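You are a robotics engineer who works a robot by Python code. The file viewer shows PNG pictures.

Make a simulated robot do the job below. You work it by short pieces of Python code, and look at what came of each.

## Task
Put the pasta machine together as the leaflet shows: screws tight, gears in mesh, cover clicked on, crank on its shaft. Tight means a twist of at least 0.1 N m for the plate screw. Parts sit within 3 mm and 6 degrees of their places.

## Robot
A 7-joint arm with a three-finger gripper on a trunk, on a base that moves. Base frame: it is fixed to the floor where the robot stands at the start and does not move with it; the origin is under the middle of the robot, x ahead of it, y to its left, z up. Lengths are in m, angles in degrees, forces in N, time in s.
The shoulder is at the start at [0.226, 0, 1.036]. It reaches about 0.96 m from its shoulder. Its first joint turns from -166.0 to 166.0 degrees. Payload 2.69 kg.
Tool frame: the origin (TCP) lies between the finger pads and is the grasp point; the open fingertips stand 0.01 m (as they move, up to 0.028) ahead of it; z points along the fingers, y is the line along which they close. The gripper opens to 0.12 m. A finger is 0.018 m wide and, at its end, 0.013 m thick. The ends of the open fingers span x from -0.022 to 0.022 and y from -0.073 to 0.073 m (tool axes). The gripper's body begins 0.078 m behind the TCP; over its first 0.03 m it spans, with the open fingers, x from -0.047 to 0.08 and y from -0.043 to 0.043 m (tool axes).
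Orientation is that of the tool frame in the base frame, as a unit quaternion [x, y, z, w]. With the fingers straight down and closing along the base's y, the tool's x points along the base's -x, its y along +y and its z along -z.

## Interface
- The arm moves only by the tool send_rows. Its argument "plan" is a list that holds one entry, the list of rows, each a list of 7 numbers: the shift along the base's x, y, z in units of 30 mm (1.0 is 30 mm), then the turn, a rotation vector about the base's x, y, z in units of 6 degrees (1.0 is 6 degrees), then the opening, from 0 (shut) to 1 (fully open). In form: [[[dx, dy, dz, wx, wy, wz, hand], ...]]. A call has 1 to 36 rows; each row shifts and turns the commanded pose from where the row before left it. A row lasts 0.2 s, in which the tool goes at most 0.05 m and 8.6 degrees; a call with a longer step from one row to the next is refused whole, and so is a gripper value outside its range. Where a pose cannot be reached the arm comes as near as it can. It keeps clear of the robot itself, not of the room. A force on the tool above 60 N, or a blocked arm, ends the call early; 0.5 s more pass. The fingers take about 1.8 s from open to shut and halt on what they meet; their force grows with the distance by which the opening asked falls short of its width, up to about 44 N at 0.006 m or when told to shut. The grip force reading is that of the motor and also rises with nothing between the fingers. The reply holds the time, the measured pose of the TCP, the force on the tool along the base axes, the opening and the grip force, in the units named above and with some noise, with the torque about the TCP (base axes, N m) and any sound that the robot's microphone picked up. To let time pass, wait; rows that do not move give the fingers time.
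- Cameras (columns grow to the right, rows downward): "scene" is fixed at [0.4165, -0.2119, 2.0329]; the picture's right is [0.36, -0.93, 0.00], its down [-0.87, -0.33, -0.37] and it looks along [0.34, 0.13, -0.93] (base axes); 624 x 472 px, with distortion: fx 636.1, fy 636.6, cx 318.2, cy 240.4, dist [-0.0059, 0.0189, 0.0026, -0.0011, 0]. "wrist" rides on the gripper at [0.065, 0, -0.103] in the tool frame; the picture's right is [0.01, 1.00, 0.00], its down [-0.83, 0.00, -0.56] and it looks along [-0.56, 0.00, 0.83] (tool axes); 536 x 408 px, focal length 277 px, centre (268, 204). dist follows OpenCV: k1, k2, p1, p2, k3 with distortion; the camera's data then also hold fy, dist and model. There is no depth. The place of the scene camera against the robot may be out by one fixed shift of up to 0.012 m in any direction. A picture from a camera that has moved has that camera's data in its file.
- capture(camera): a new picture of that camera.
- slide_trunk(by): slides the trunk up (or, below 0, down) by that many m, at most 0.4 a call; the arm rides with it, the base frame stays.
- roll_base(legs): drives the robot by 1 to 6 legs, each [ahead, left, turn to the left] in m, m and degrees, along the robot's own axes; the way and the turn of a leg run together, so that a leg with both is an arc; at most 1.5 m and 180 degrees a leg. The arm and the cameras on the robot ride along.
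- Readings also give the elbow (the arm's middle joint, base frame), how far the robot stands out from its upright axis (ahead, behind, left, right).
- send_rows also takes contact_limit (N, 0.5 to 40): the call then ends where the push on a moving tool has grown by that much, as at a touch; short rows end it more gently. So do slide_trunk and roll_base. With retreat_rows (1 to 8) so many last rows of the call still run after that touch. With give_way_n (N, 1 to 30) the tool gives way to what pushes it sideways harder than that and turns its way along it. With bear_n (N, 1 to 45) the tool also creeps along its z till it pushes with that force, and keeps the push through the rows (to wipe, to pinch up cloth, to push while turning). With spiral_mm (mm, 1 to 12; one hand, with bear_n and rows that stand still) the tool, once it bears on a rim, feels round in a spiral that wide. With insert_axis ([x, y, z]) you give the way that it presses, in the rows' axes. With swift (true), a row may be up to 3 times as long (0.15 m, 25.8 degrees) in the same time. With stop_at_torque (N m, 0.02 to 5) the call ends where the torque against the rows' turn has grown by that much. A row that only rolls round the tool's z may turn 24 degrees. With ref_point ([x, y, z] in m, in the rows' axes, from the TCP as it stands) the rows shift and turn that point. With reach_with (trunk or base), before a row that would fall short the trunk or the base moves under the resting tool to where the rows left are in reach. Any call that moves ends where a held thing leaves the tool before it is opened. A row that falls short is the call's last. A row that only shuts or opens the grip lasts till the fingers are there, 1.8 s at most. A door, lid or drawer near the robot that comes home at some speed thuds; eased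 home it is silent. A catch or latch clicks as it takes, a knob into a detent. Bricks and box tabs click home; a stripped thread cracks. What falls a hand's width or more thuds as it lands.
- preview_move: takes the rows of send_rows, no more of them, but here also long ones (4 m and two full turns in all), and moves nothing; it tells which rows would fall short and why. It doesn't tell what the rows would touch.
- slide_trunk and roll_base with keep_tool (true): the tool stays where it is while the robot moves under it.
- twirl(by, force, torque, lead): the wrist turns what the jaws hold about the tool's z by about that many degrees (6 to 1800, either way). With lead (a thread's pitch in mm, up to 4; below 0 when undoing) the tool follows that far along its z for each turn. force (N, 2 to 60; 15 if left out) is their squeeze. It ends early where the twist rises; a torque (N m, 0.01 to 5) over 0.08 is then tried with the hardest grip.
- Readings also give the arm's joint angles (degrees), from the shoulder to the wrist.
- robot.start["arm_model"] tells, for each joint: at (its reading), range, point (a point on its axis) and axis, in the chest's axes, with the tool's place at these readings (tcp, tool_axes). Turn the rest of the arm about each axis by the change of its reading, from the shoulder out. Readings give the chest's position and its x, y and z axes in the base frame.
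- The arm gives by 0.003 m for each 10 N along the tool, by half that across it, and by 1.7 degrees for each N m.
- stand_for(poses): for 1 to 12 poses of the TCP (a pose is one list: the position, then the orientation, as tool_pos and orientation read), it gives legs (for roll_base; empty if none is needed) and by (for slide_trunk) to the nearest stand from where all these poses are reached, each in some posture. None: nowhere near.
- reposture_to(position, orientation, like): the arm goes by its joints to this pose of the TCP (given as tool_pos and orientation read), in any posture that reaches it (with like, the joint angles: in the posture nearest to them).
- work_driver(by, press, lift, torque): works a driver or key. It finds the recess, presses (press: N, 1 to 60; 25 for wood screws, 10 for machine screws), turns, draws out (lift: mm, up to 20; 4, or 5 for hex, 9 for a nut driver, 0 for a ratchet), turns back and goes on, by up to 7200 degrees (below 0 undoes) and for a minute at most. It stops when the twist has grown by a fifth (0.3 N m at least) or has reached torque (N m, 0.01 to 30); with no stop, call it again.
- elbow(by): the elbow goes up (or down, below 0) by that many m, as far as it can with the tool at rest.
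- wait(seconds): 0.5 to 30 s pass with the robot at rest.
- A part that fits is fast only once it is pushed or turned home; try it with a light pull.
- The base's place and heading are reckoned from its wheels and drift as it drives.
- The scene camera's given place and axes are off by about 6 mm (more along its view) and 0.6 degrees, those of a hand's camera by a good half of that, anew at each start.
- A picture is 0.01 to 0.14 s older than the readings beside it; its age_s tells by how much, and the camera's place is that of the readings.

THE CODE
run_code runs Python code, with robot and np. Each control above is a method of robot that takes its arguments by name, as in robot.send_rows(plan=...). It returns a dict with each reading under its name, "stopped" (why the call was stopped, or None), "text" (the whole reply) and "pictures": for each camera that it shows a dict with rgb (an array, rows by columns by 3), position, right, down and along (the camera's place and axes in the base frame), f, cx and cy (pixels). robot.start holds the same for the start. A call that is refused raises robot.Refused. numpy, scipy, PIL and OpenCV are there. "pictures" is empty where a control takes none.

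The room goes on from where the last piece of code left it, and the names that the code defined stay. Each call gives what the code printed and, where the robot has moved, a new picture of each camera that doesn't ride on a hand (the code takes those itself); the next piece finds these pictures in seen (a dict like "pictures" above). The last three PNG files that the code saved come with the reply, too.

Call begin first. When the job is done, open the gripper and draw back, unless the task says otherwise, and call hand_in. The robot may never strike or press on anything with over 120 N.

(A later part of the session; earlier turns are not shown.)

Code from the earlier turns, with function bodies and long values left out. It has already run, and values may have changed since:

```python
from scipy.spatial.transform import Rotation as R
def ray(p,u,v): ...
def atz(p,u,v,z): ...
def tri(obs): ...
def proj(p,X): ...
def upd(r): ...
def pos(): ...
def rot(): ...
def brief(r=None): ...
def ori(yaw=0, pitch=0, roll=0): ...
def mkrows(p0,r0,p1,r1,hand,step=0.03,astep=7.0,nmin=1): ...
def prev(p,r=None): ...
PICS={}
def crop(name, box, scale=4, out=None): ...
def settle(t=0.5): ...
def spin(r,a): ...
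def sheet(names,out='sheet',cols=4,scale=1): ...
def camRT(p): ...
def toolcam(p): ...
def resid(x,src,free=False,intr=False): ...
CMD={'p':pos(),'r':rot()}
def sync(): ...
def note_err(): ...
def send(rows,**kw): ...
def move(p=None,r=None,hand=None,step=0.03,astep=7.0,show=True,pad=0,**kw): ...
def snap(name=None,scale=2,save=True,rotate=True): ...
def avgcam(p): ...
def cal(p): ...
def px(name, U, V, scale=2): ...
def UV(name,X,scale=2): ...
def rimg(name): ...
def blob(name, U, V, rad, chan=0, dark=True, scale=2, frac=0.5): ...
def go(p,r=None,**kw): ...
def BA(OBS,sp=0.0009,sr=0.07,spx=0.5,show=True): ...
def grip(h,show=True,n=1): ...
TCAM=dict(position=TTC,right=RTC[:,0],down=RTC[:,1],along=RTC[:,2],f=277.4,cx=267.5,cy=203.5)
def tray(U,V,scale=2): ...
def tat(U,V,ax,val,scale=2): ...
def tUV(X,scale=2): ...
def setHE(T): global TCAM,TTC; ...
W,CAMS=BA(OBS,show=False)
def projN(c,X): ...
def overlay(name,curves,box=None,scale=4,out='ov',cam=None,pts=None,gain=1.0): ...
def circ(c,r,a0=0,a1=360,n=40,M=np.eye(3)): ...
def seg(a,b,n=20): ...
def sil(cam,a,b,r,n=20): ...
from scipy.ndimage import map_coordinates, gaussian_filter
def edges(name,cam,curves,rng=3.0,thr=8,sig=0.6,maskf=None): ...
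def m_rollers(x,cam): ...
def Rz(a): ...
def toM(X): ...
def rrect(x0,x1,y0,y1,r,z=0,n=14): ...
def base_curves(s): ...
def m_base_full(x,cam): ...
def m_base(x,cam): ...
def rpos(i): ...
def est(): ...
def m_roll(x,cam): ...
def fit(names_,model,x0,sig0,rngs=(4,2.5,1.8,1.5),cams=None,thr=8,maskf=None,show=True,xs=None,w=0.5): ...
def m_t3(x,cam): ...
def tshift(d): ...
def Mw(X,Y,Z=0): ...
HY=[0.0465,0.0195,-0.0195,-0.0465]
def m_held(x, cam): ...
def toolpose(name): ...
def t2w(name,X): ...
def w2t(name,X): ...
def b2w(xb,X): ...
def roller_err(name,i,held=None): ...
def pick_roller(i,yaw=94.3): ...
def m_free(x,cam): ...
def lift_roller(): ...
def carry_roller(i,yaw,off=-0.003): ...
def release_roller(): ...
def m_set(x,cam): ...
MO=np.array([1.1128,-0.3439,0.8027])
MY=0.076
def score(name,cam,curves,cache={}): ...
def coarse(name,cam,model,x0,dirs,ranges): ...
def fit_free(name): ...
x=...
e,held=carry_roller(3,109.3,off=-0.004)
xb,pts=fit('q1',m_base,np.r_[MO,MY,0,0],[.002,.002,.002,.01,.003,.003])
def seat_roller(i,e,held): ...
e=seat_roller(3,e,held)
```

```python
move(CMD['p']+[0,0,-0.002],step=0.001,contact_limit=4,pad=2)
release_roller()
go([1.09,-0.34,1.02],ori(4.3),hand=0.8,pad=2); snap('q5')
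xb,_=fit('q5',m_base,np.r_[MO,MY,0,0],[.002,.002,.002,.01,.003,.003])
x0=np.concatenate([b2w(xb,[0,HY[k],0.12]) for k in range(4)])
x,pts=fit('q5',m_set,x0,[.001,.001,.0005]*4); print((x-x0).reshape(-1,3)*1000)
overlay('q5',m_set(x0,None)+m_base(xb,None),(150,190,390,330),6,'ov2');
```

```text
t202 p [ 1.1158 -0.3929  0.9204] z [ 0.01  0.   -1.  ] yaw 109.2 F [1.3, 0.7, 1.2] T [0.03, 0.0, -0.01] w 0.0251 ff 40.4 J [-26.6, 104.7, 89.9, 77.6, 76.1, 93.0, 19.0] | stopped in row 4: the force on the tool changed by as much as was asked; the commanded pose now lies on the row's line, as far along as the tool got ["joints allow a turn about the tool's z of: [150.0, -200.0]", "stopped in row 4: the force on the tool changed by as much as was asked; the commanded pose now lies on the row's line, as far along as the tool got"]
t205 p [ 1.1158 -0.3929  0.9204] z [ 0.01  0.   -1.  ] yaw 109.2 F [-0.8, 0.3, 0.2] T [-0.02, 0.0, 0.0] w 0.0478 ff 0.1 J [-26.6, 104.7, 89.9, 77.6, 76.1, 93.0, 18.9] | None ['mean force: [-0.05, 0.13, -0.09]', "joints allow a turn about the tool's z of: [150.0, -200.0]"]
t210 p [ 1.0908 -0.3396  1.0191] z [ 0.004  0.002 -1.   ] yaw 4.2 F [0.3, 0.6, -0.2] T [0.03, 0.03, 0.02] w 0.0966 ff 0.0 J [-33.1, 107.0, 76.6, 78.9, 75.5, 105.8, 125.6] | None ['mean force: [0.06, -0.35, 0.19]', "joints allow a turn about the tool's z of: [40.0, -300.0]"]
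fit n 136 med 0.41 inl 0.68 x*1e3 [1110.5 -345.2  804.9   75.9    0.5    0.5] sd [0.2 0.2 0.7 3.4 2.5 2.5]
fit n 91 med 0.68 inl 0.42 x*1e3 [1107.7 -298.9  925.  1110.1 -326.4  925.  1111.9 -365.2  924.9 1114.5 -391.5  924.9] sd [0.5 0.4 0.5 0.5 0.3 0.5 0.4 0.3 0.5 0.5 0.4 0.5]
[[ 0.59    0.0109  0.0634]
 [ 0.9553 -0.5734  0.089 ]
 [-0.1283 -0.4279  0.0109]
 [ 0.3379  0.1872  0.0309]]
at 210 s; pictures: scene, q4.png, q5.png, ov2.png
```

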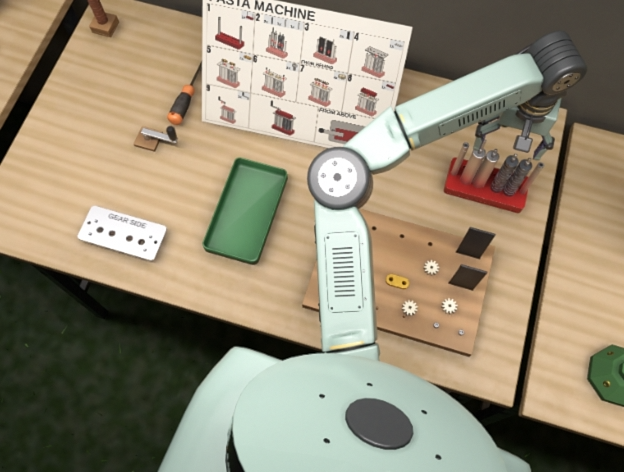

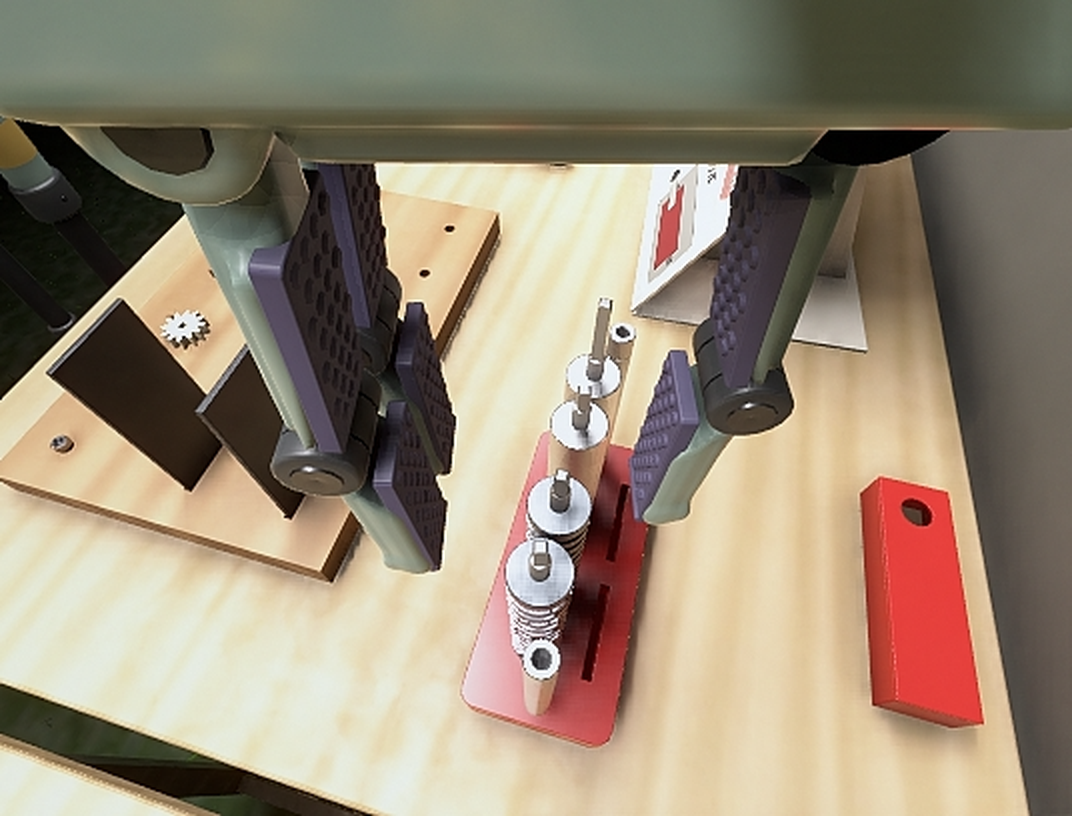

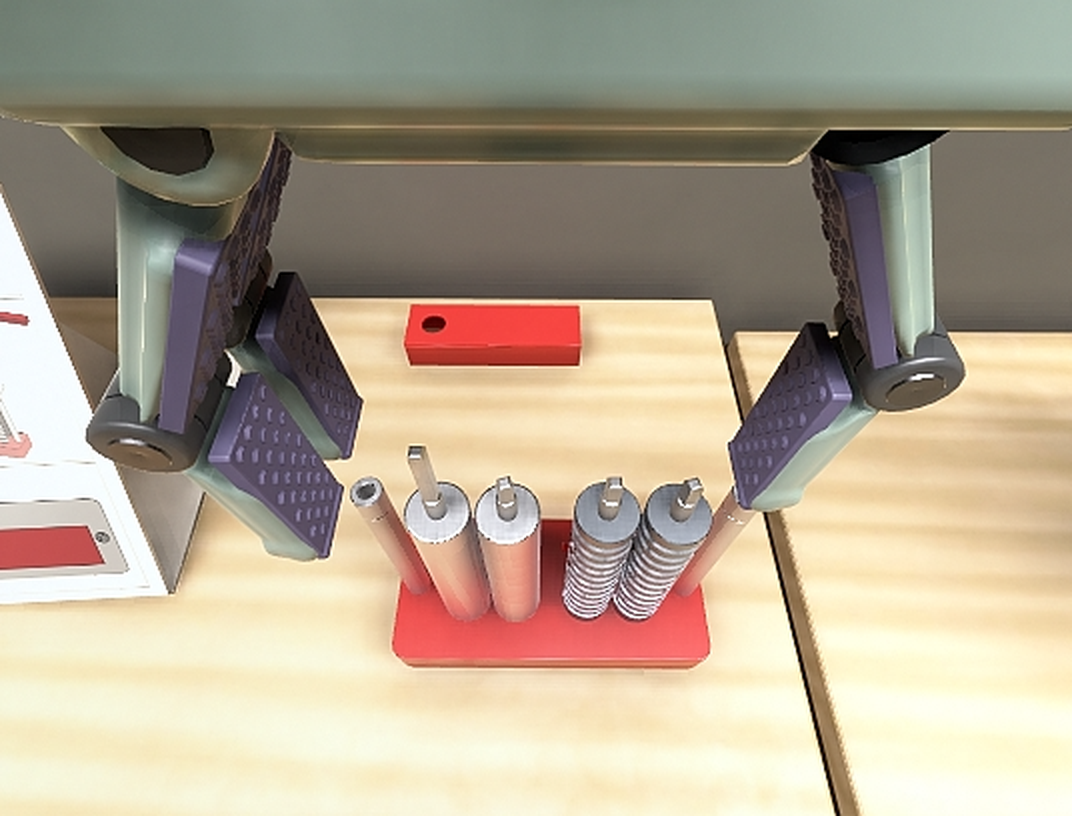

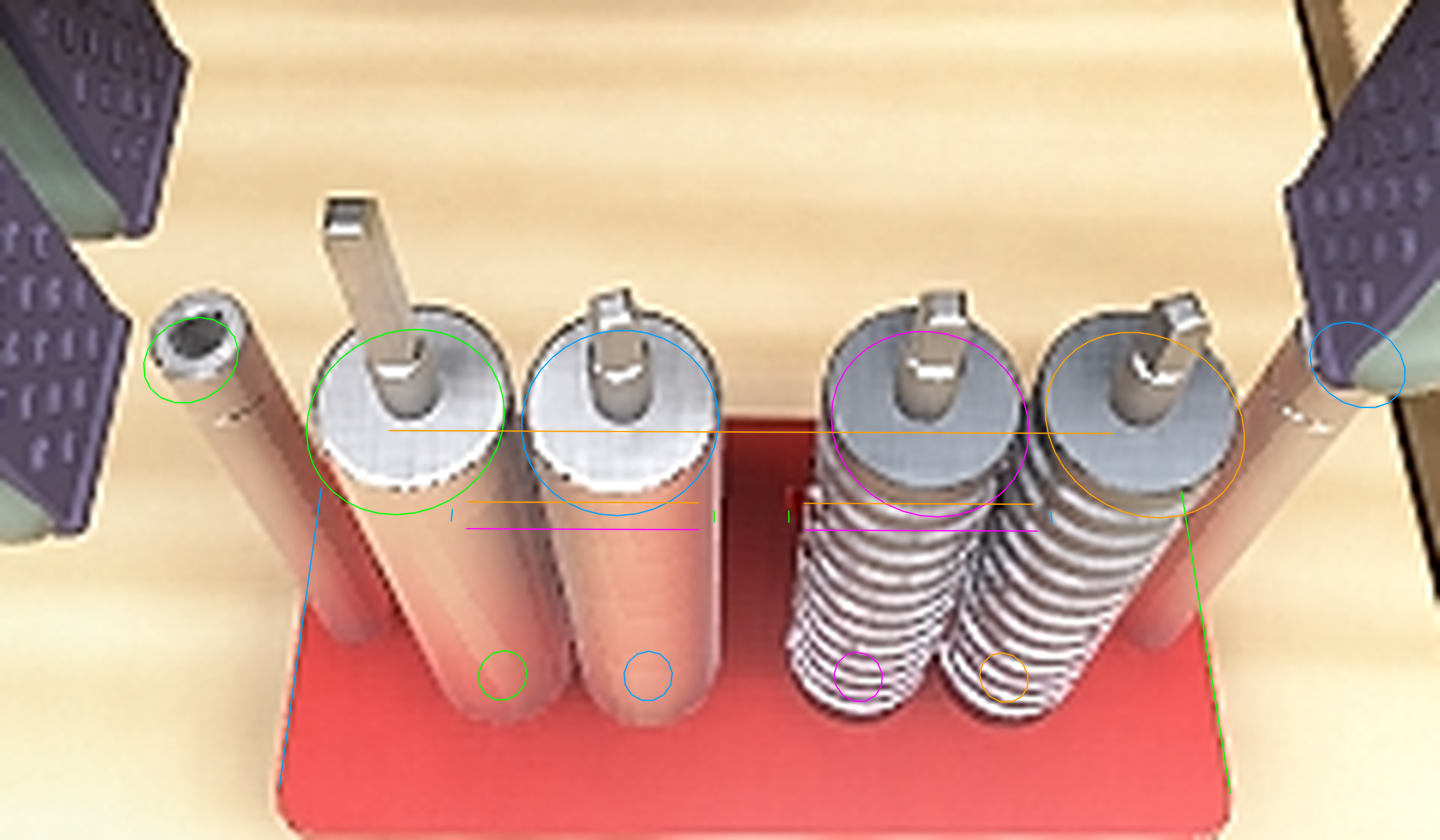

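```python
for k in('sc1L','sc1Lb','sc2L','sc2Lb'): print(k,W[k])
go([0.99,-0.35,1.02],ori(94.3),hand=0.35,show=False)
go([0.97,-0.352,0.99],pad=2); snap('s1')
go([0.949,-0.351,0.965],pad=2); snap('s2')
```

```text
sc1L [ 0.9502 -0.3258  0.9196]
sc1Lb [ 0.9441 -0.325   0.8004]
sc2L [ 0.8724 -0.3314  0.9185]
sc2Lb [ 0.874  -0.3295  0.8009]
t214 p [ 0.9687 -0.3513  0.9907] z [ 0.001  0.001 -1.   ] yaw 94.1 F [-0.4, 0.5, -0.4] T [-0.01, -0.02, -0.01] w 0.0418 ff 0.1 J [-46.4, 112.6, 76.8, 107.6, 64.6, 94.9, 20.5] | None ['mean force: [-0.04, -0.1, -0.3]', "joints allow a turn about the tool's z of: [150.0, -190.0]"]
t215 p [ 0.9492 -0.3516  0.9654] z [ 0.004  0.002 -1.   ] yaw 94.3 F [0.3, 0.3, -1.1] T [0.02, -0.01, -0.05] w 0.0418 ff 0.1 J [-48.2, 111.3, 77.7, 113.4, 65.8, 92.2, 17.4] | None ['mean force: [-0.43, -0.43, -0.36]', "joints allow a turn about the tool's z of: [160.0, -190.0]"]
at 215 s; pictures: scene, s1.png, s2.png
```

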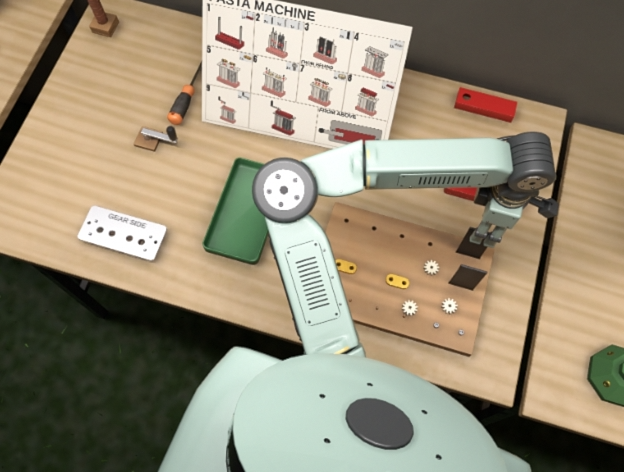

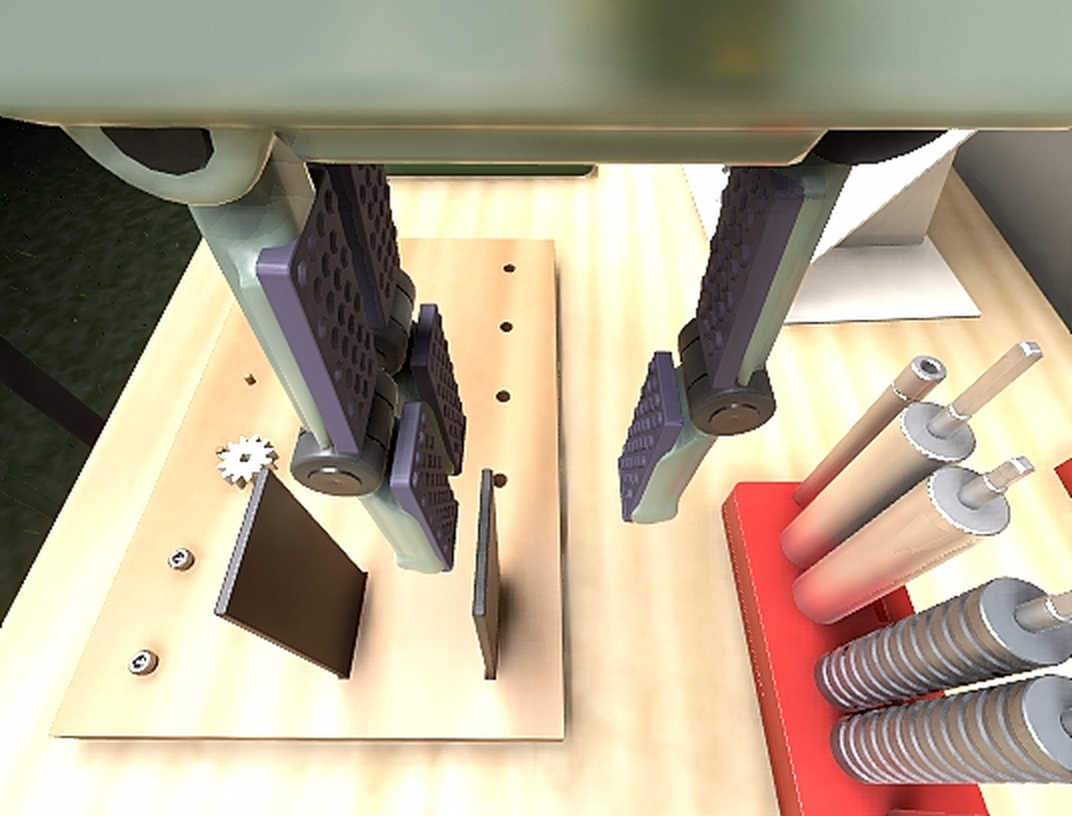

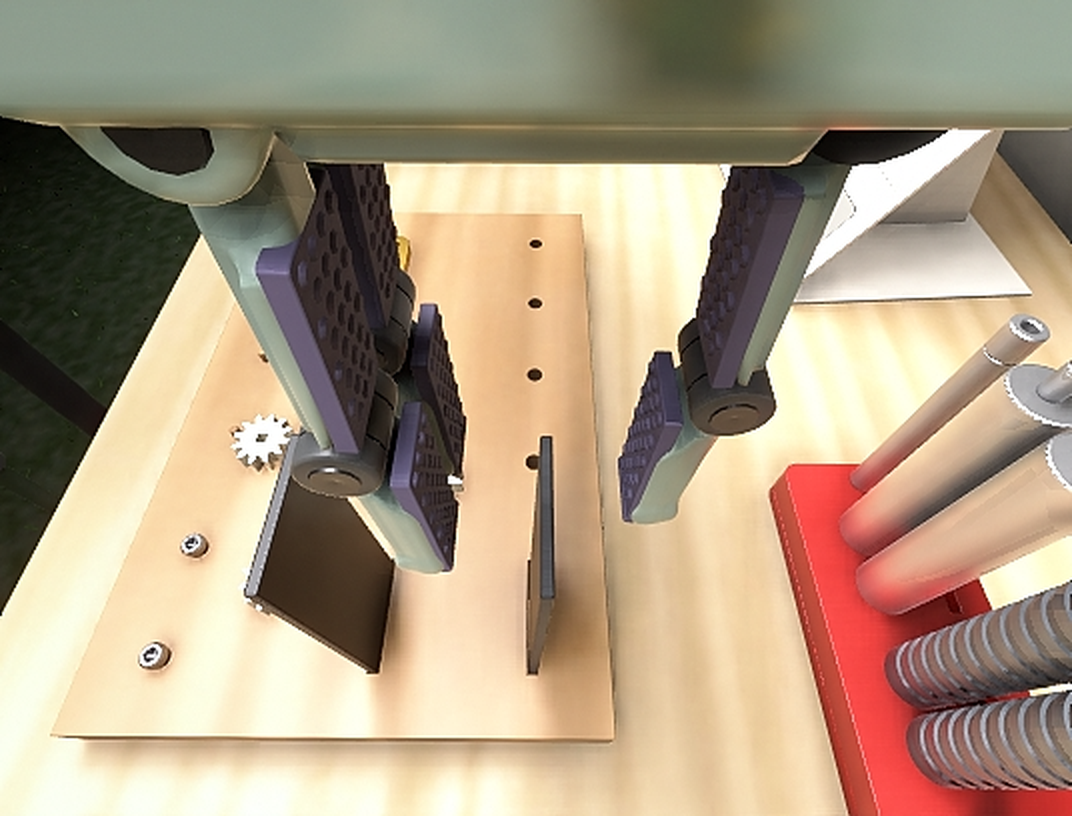

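```python
crop('s2',(240,205,300,345),8,'z1'); crop('s1',(95,225,265,350),8,'z2')
print(tri([px('s1',487,470),px('s2',546,437),px('r3',609,573)]))
print(tri([px('s1',479,616),px('s2',547,598),px('r3',742,573)]))
print(tri([px('s1',490,679),px('s2',533,674)]))
print(tri([px('s1',221,614),px('s2',251,597),px('r1',962,682)]))
print(tri([px('s1',344,679),px('s2',373,674)]))
```

```text
(array([ 0.9493, -0.3256,  0.9212]), array([0.0014, 0.0004, 0.0013]))
(array([ 0.9531, -0.3743,  0.9208]), array([0.0014, 0.0004, 0.0015]))
(array([ 0.95  , -0.3799,  0.8324]), array([0.0002, 0.0002]))
(array([ 0.8755, -0.3805,  0.9206]), array([0.0008, 0.0005, 0.0004]))
(array([ 0.8889, -0.3852,  0.8353]), array([0.0002, 0.0002]))
at 215 s; pictures: z1.png, z2.png
```

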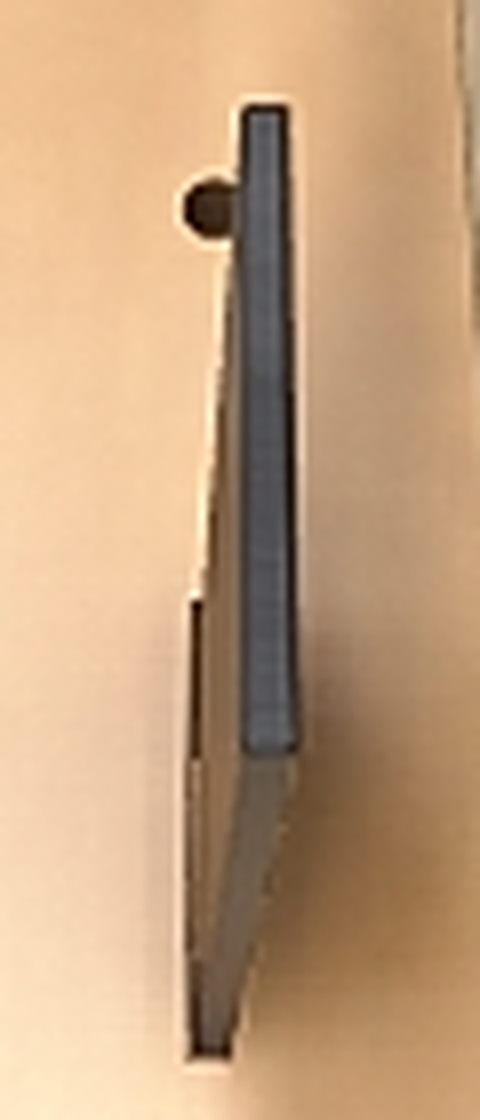

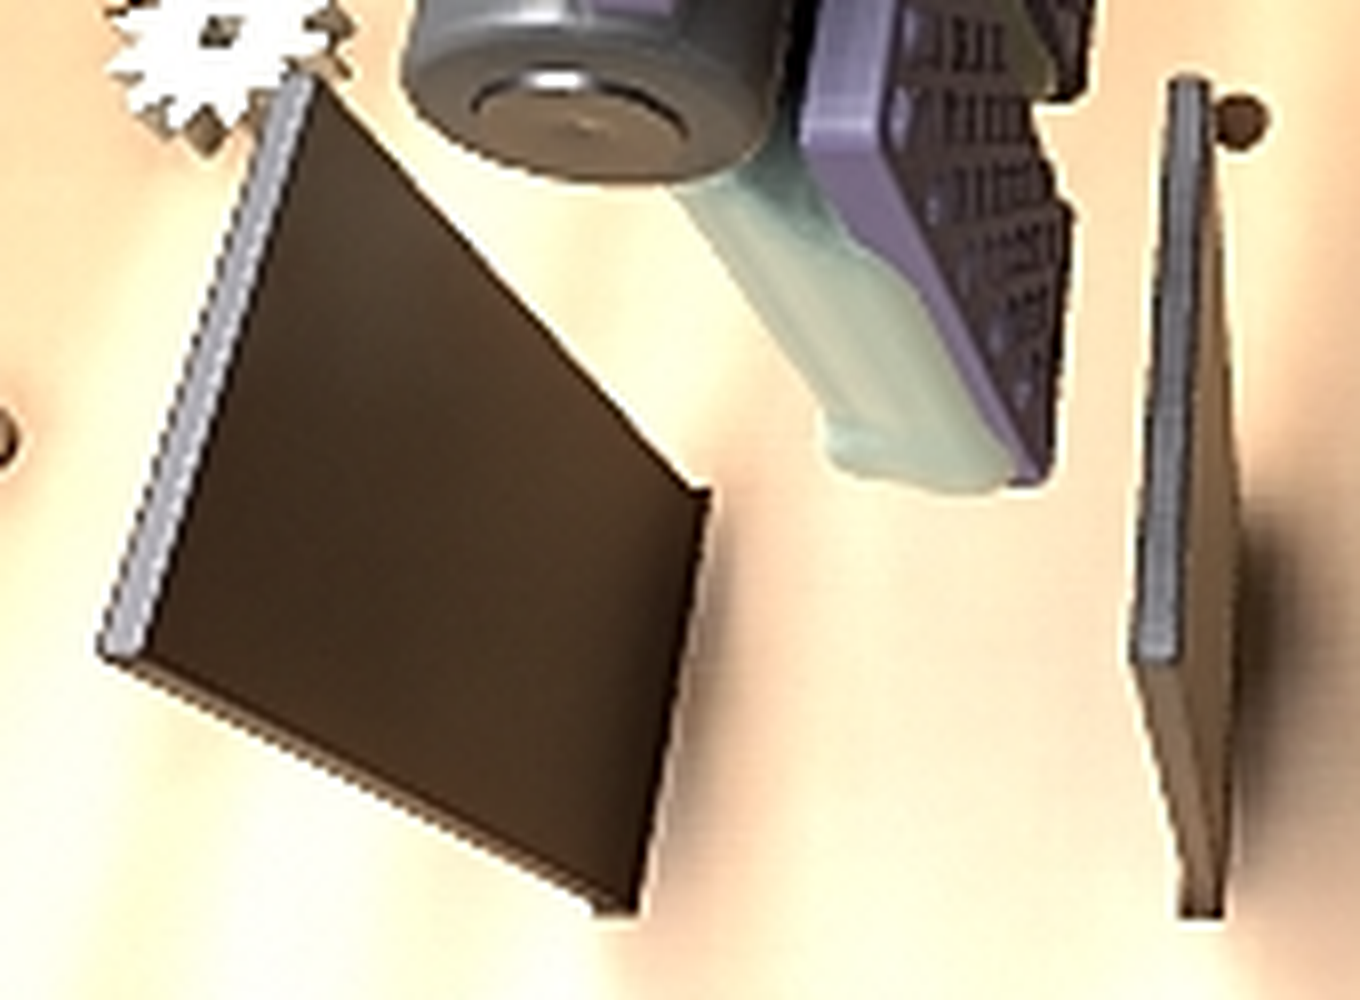

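```python
a=atz(*px('s2',532.5,674.5),0.8003); b=atz(*px('s1',490.5,679),0.8003); print(a,b)
print(atz(*px('s2',547,598),0.9203),atz(*px('s2',546,436),0.9203))
c1=(a+b)/2+Rz(MY)@[0,0.0257,0]; print(c1)
a=atz(*px('s2',373,674.5),0.8003); b=atz(*px('s1',344,679),0.8003); c2=(a+b)/2+Rz(MY)@[0,0.0257,0]; print(c2)
grip(0.2,show=False)
go([c1[0],c1[1],0.93],ori(94.3),step=0.01,pad=2); snap('s3')
def m_scr(x,cam):
    # top centre x,y,z ; bottom centre x,y ; length ; yaw ; thickness
    a=np.array(x[:3]); b=np.array([x[3],x[4],x[2]+x[5]]); M=Rz(x[6]); ex=M[:,0]*0.025; ey=M[:,1]*x[7]/2
    u=b-a
    return [seg(a-ex*.9+ey,a+ex*.9+ey,16),seg(a-ex*.9-ey,a+ex*.9-ey,16),seg(a+ex-ey*.5,a+ex+ey*.5,4),seg(a-ex-ey*.5,a-ex+ey*.5,4),
            seg(a+ex+ey+u*.1,b+ex+ey-u*.03,24),seg(a+ex-ey+u*.1,b+ex-ey-u*.03,24),seg(b+ex-ey*.5,b+ex+ey*.5,4)]
overlay('s3',m_scr([0,0,0.01,0,0,0.12,0,0.004],None),(220,170,320,350),7,'ov1',cam=TCAM);
```

```text
[ 0.9494 -0.3755  0.8003] [ 0.9475 -0.3753  0.8003]
[ 0.9532 -0.3747  0.9203] [ 0.9494 -0.3252  0.9203]
[ 0.9465 -0.3498  0.8003]
[ 0.8765 -0.3555  0.8003]
t217 p [ 0.9456 -0.3489  0.9291] z [ 0.003  0.003 -1.   ] yaw 94.1 F [-0.1, -0.1, -0.4] T [0.02, 0.01, 0.01] w 0.0238 ff 0.1 J [-48.5, 109.0, 81.1, 116.4, 69.3, 89.3, 16.3] | None ['mean force: [0.07, 0.07, 0.05]', "joints allow a turn about the tool's z of: [160.0, -190.0]"]
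at 217 s; pictures: scene, s3.png, ov1.png
```

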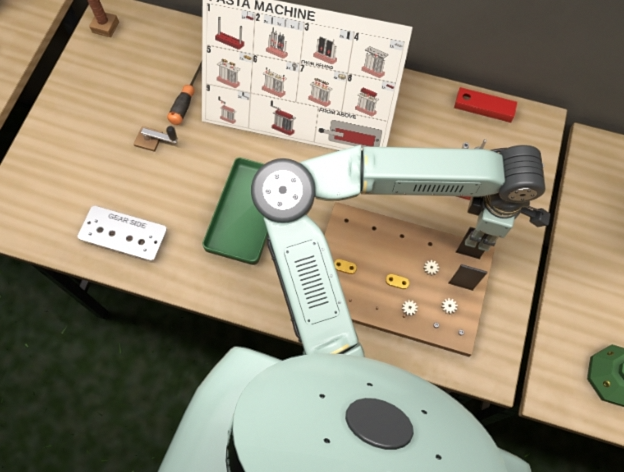

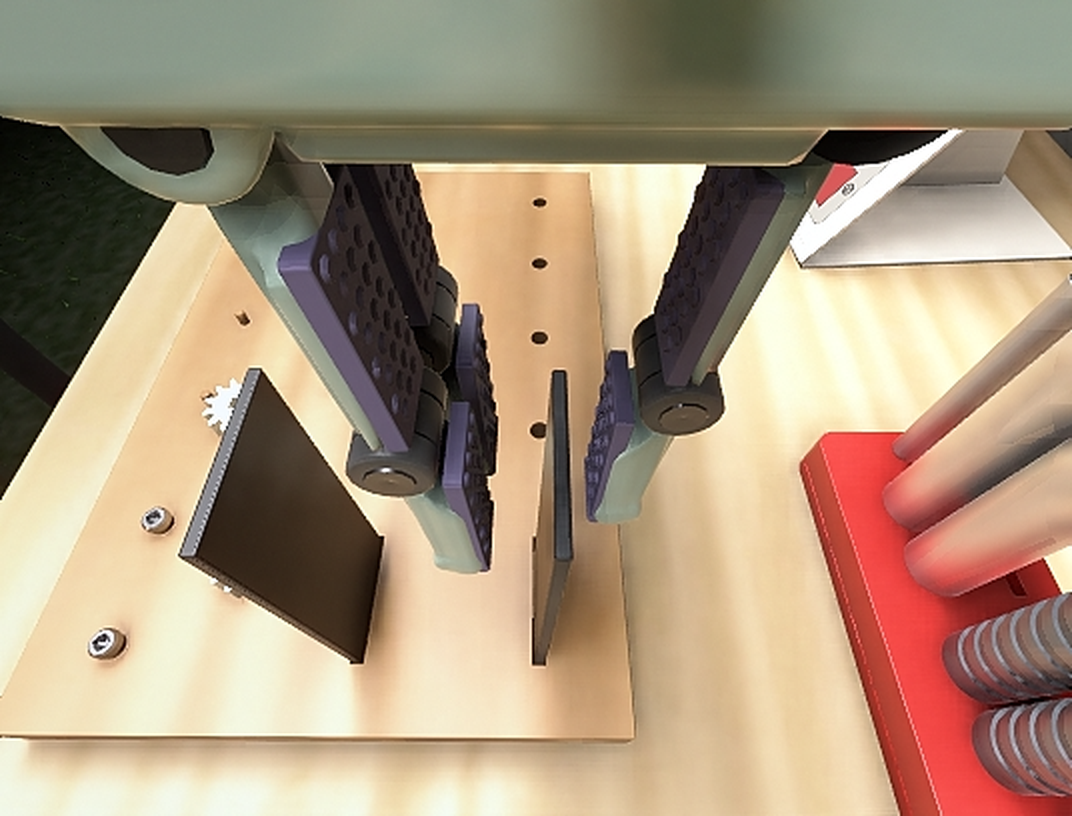

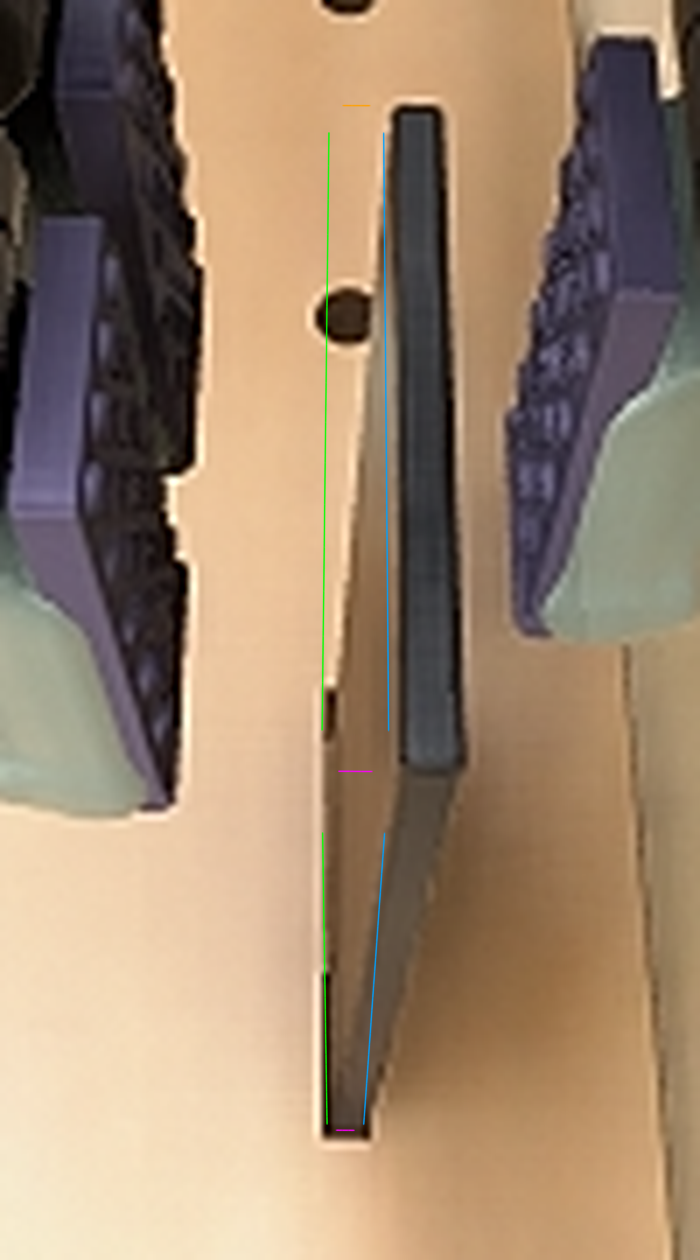

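```python
grip(0.1,n=2,show=False); grip(0.05,n=2,show=False); grip(0.0,n=4)
move(CMD['p']+[0,0,0.02],step=0.004,pad=2)
move(CMD['p']+[0,0,0.04],step=0.01,pad=2); snap('s4')
crop('s4',(220,170,320,350),7,'z1')
```

```text
t220 p [ 0.9456 -0.3489  0.9289] z [ 0.003  0.003 -1.   ] yaw 94.1 F [-0.2, -0.2, 0.7] T [0.0, 0.01, 0.02] w 0.004 ff 41.6 J [-48.5, 109.0, 81.1, 116.4, 69.3, 89.2, 16.3] | None ['mean force: [0.06, -0.05, -0.18]', "joints allow a turn about the tool's z of: [160.0, -190.0]"]
t222 p [ 0.9464 -0.35    0.9497] z [ 0.001  0.001 -1.   ] yaw 94.1 F [-0.1, 0.3, -0.9] T [0.0, -0.01, 0.0] w 0.004 ff 41.4 J [-48.6, 110.3, 79.0, 115.1, 67.2, 90.9, 16.9] | None ['mean force: [-0.2, -0.11, -0.34]', "joints allow a turn about the tool's z of: [160.0, -190.0]"]
t224 p [ 0.9454 -0.3484  0.9898] z [ 0.003  0.003 -1.   ] yaw 94.1 F [0.6, -0.2, 0.5] T [-0.03, 0.01, 0.0] w 0.004 ff 41.6 J [-48.9, 112.8, 74.9, 112.1, 63.4, 94.4, 18.1] | None ['mean force: [-0.28, -0.09, -0.03]', "joints allow a turn about the tool's z of: [160.0, -190.0]"]
at 224 s; pictures: scene, s4.png, z1.png
```

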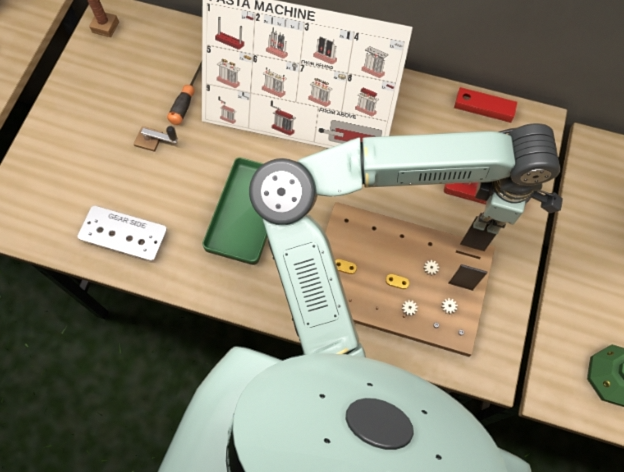

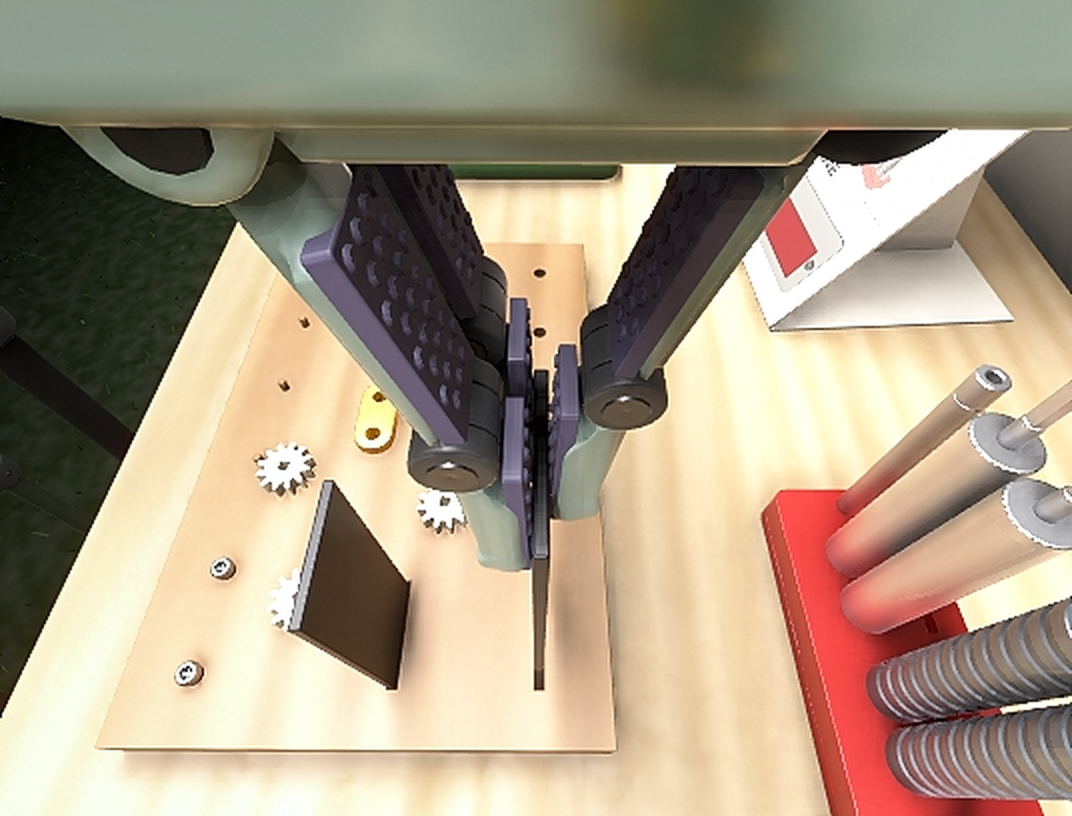

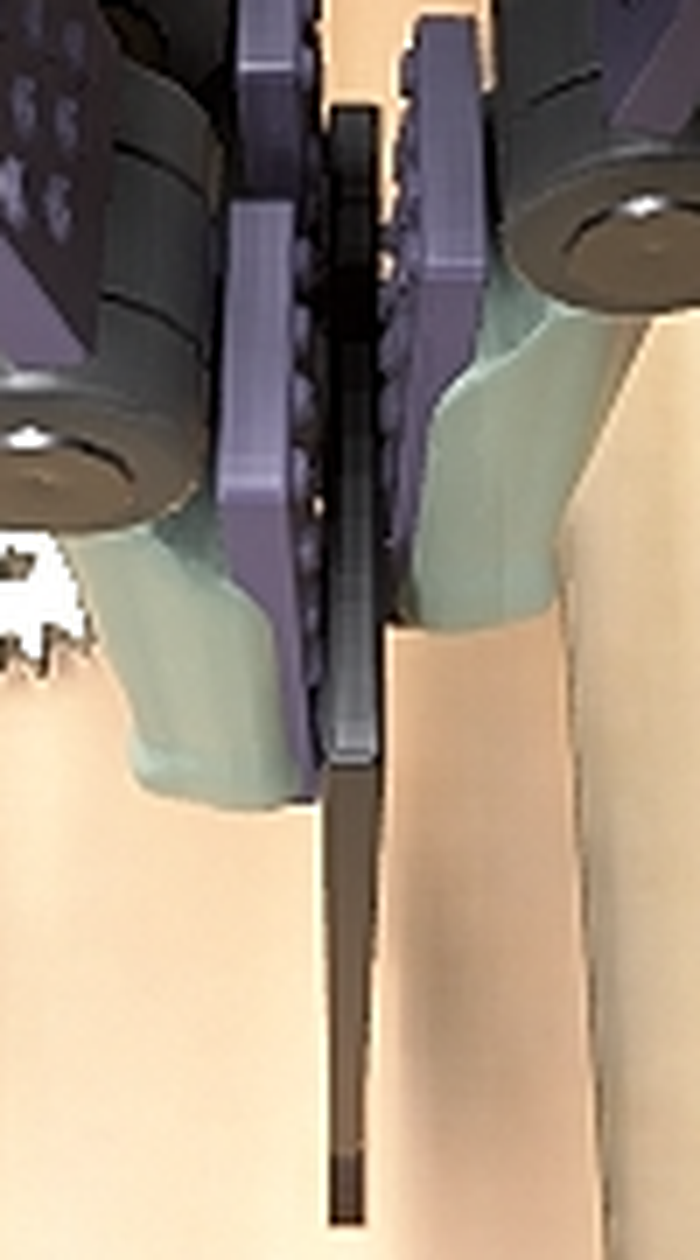

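```python
print(tat(220+347/7,170+1152/7,0,0.0247,1))
BS=[0.0045,0.008,0.120,0.0061,0.0278,0.0332,0.0073,0.0587,-0.032,0.048,0.085]
def m_base2(x,cam):
    M=R.from_rotvec([x[4],x[5],0]).as_matrix()@Rz(x[3]); c=base_curves(BS)
    c=c[4:14]+c[15:]+[circ([0,y,0.12],0.0124,n=24) for y in HY]
    return [q@M.T+x[:3] for q in c]
def locbase(name,model=m_base2,show=True):
    g=np.arange(-0.003,0.0031,0.001)
    x0=np.r_[MO,MY,0,0]; xs=coarse(name,cal(PICS[name]),model,x0,[[1,0,0,0,0,0],[0,1,0,0,0,0]],[g,g])
    return fit(name,model,x0,[.002,.002,.001,.006,.002,.002],xs=xs,rngs=(2.5,1.8,1.5),show=show)
s=Mw(0.0305,0.033); s2=Mw(0.040,0.020)
go([0.98,-0.35,1.115],show=False)
if go([s2[0],s2[1],1.115]):
    go([s2[0],s2[1],1.0],step=0.02,show=False); go([s[0]+0.002,s[1],0.96],step=0.01,pad=2); snap('s5')
    xb,pts=locbase('s5')
    xs,p2=fit('s5',m_scr,[-0.0003,0,0.0095,-0.0003,0,0.13,0,0.004],[.001,.001,.0005,.001,.001,.0005,.005,.0003],cams=[TCAM],rngs=(2,1.5))
    overlay('s5',m_base2(xb,None),(150,150,340,408),5,'ov2',pts=pts[0])
    overlay('s5',m_scr(xs,None),(240,170,300,350),7,'ov1',cam=TCAM,pts=p2[0]);
```

```text
[ 0.0247 -0.0003  0.1462]
t227 p [ 1.1538 -0.3238  1.1151] z [ 0.001  0.004 -1.   ] yaw 94.1 F [0.0, 0.3, 0.0] T [0.03, -0.08, -0.01] w 0.004 ff 41.4 J [-17.8, 117.5, 85.6, 42.7, 73.6, 112.7, 56.3] | None ["joints allow a turn about the tool's z of: [110.0, -230.0]"]
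t231 p [ 1.1412 -0.3097  0.9601] z [ 0.003  0.003 -1.   ] yaw 94.1 F [0.4, 0.6, 0.0] T [0.03, -0.01, -0.02] w 0.004 ff 41.6 J [-31.7, 106.2, 87.0, 70.9, 75.7, 98.0, 44.9] | None ['mean force: [-0.5, 0.0, -0.43]', "joints allow a turn about the tool's z of: [120.0, -220.0]"]
fit n 128 med 0.38 inl 0.72 x*1e3 [1112.5 -343.8  802.1   74.7    0.4    0.2] sd [0.2 0.2 0.4 3.2 1.7 1.5]
fit n 77 med 0.28 inl 0.82 x*1e3 [ -0.3   0.2   9.5  -0.2  -0.  130.   -0.9   4. ] sd [0.3 0.1 0.5 1.  0.3 0.5 4.1 0.1]
at 231 s; pictures: scene, s5.png, ov2.png, ov1.png
```

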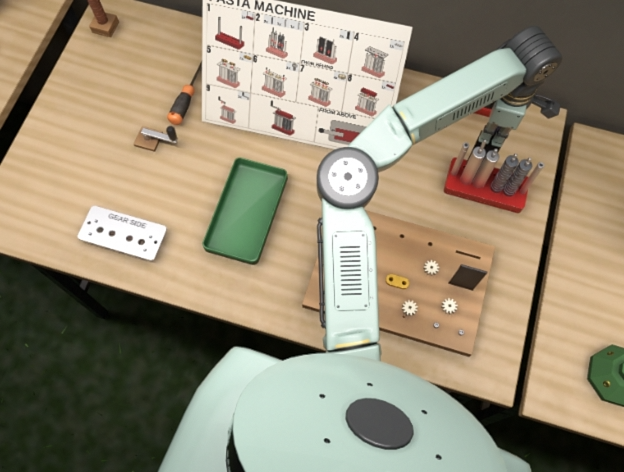

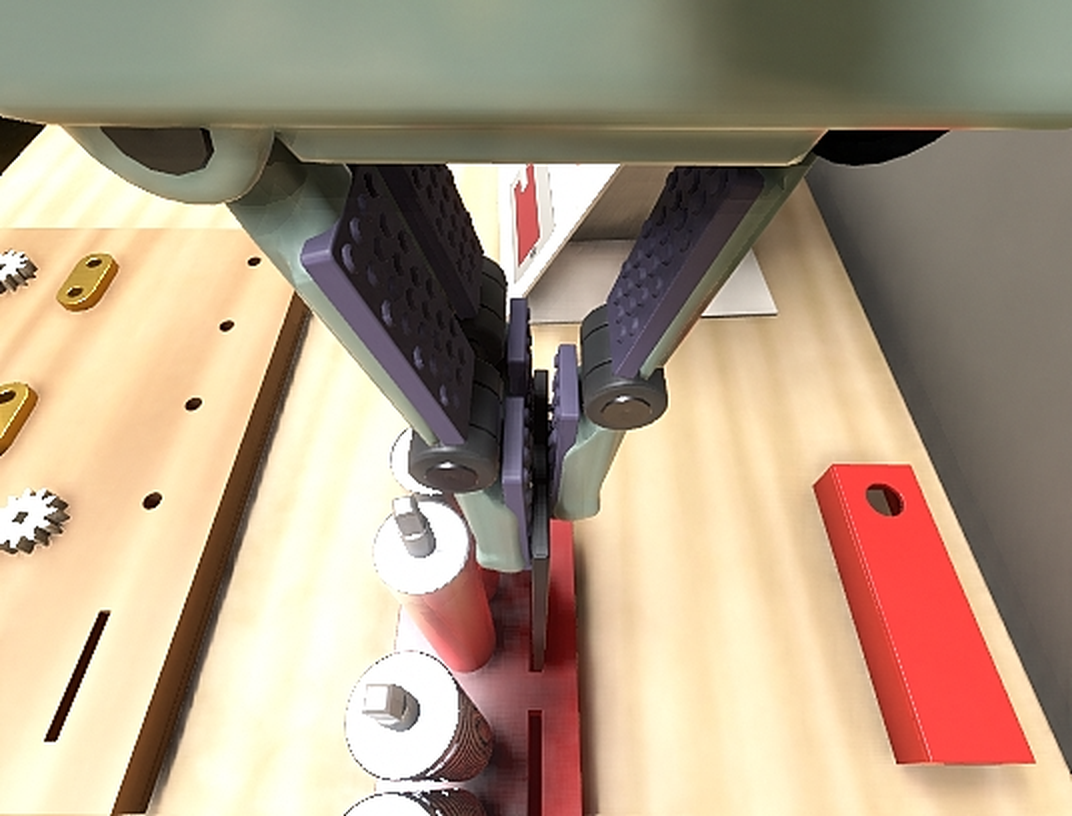

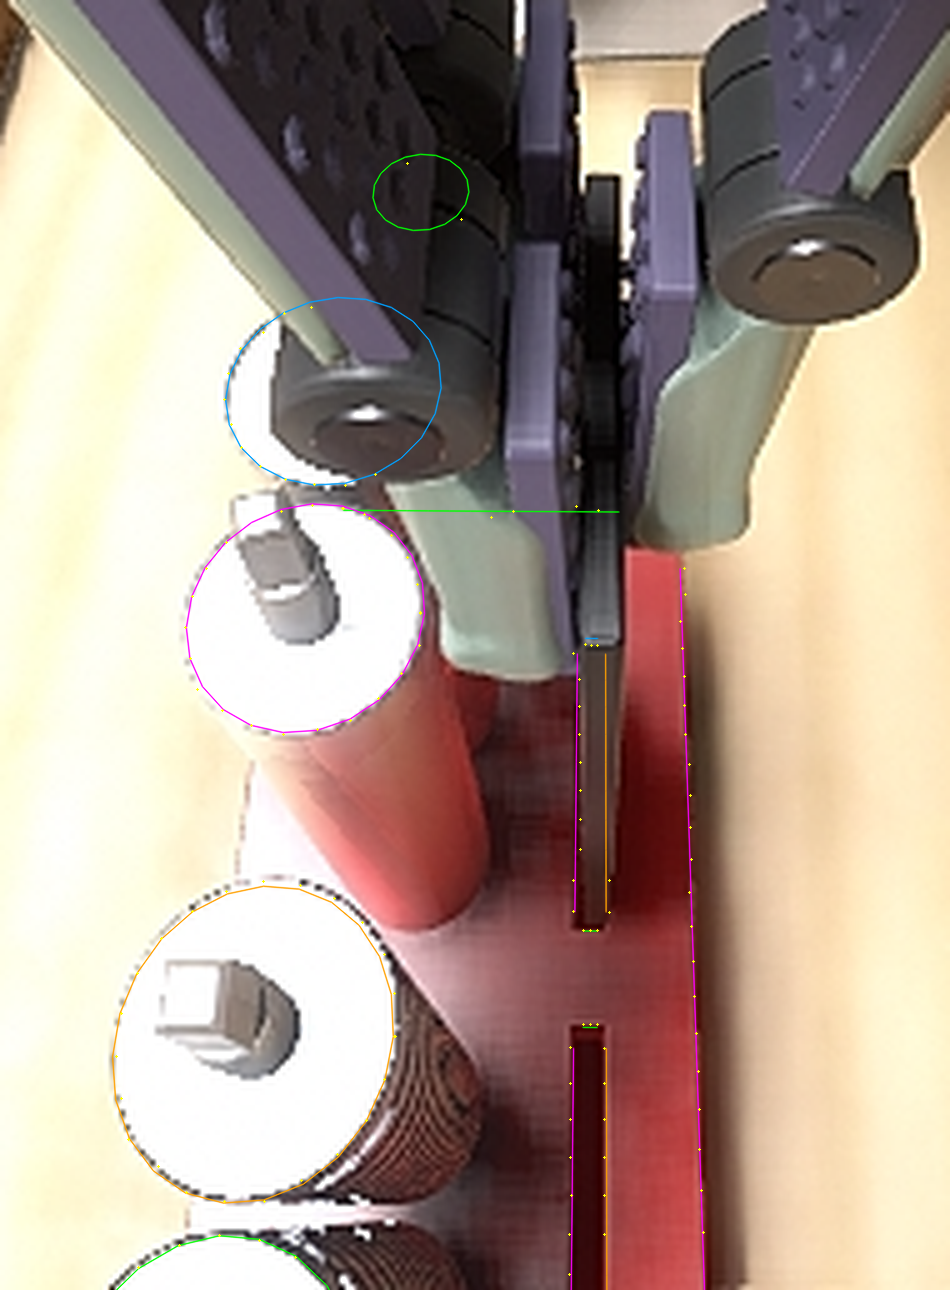

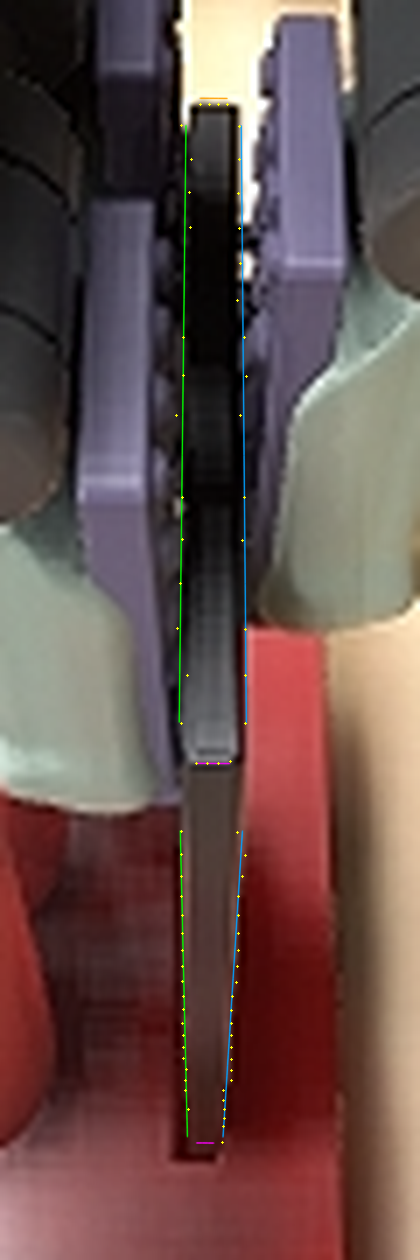

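```python
def scr_err(name,Y,bot,show=True):
    xb,_=locbase(name,show=show); e=b2w(xb,[0.0305,Y,0])-t2w(name,bot)
    Rt,_=toolpose(name); ya=np.degrees(np.arctan2(-Rt[0,1],Rt[1,1]))-90-np.degrees(xb[3])
    print('slot-foot mm',(e*1000).round(1),'yaw err %.2f'%ya); return e
SB=np.array([-0.0003,-0.0002,0.1455])
e=scr_err('s5',0.033,SB)
for k in range(4):
    move(CMD['p']+[0.85*e[0],0.85*e[1],min(0,e[2]+0.004)],pad=2,step=0.003,show=False); snap('s6',save=False)
    e=scr_err('s6',0.033,SB)
    if np.hypot(e[0],e[1])<0.0005: break
crop('s6',(240,280,300,380),10,'z1')
```

```text
fit n 128 med 0.38 inl 0.72 x*1e3 [1112.5 -343.8  802.1   74.7    0.4    0.2] sd [0.2 0.2 0.4 3.2 1.7 1.5]
slot-foot mm [ -1.2   1.1 -12. ] yaw err -0.15
fit n 118 med 0.34 inl 0.72 x*1e3 [1112.5 -343.8  802.5   75.1   -0.3    0.3] sd [0.2 0.2 0.4 3.  1.6 1.4]
slot-foot mm [-2.1 -0.  -4.2] yaw err -0.18
fit n 124 med 0.44 inl 0.77 x*1e3 [1113.5 -343.9  802.1   77.2    0.2    0.4] sd [0.1 0.2 0.4 3.1 1.7 1.4]
slot-foot mm [-0.1 -0.7 -3.4] yaw err -0.25
fit n 120 med 0.30 inl 0.71 x*1e3 [1113.3 -343.7  802.2   75.3   -0.4    0.7] sd [0.1 0.2 0.5 3.1 1.6 1.4]
slot-foot mm [ 1.   0.2 -3.5] yaw err -0.21
fit n 126 med 0.42 inl 0.65 x*1e3 [1112.3 -343.7  801.8   76.3    0.     0.3] sd [0.2 0.2 0.4 3.  1.6 1.4]
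slot-foot mm [-1.1  0.7 -3.8] yaw err -0.28
at 234 s; pictures: scene, z1.png
```

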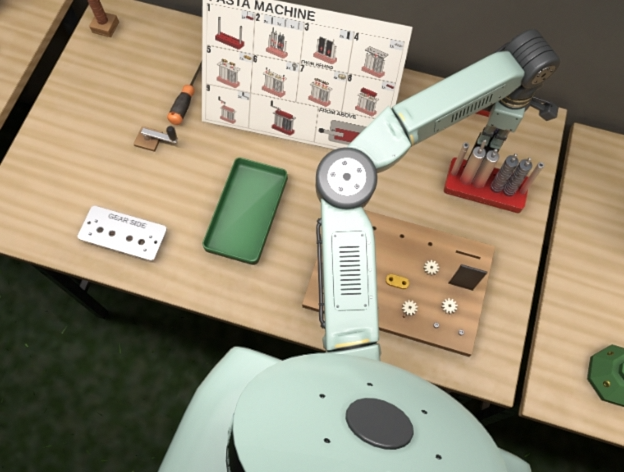

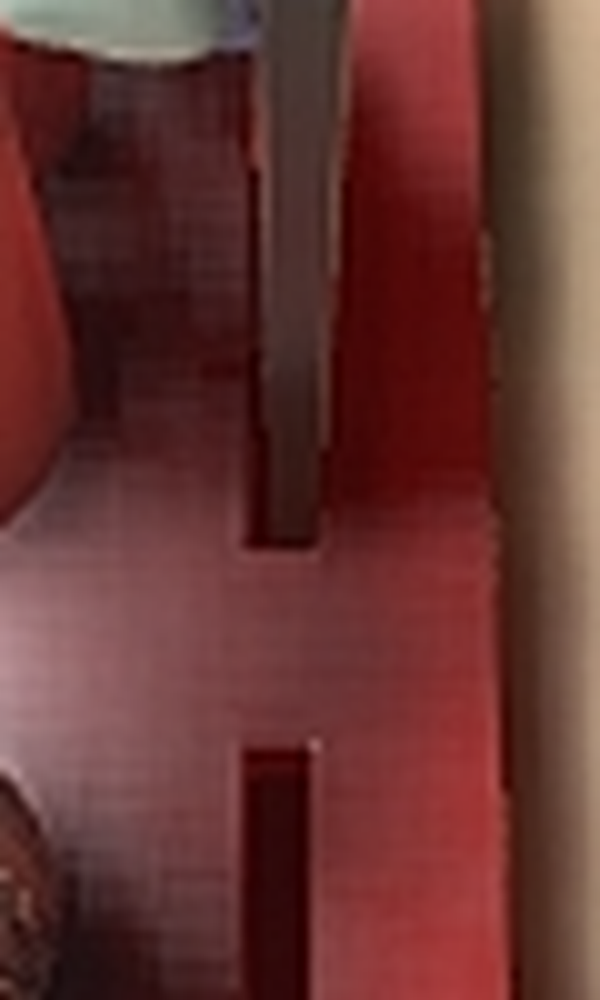

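```python
def try_insert(errf,e,depth_in,n=6,lim=3,hover=0.002):
    # e: target minus part; goes down till the part is depth_in below the rim
    for k in range(n):
        move(CMD['p']+[0.7*e[0],0.7*e[1],e[2]+hover],pad=1,step=0.003,show=False)
        r=move(CMD['p']+[0,0,-hover-depth_in],step=0.0015,contact_limit=lim,show=False)
        snap('t',save=False); e=errf('t'); print('  try',k,'stopped' if r['stopped'] else 'free',r['force'],r['torque'])
        if e[2]>depth_in*0.6: return True,e
    return False,e
ok,e=try_insert(lambda n:scr_err(n,0.033,SB,False),e,0.005)
print(ok); crop('t',(240,280,300,380),10,'z1')
```

```text
slot-foot mm [-0.3 -1.1  5.7] yaw err -0.23
  try 0 free [0.5, 0.7, 0.6] [-0.05, 0.01, 0.0]
True
at 236 s; pictures: scene, z1.png
```

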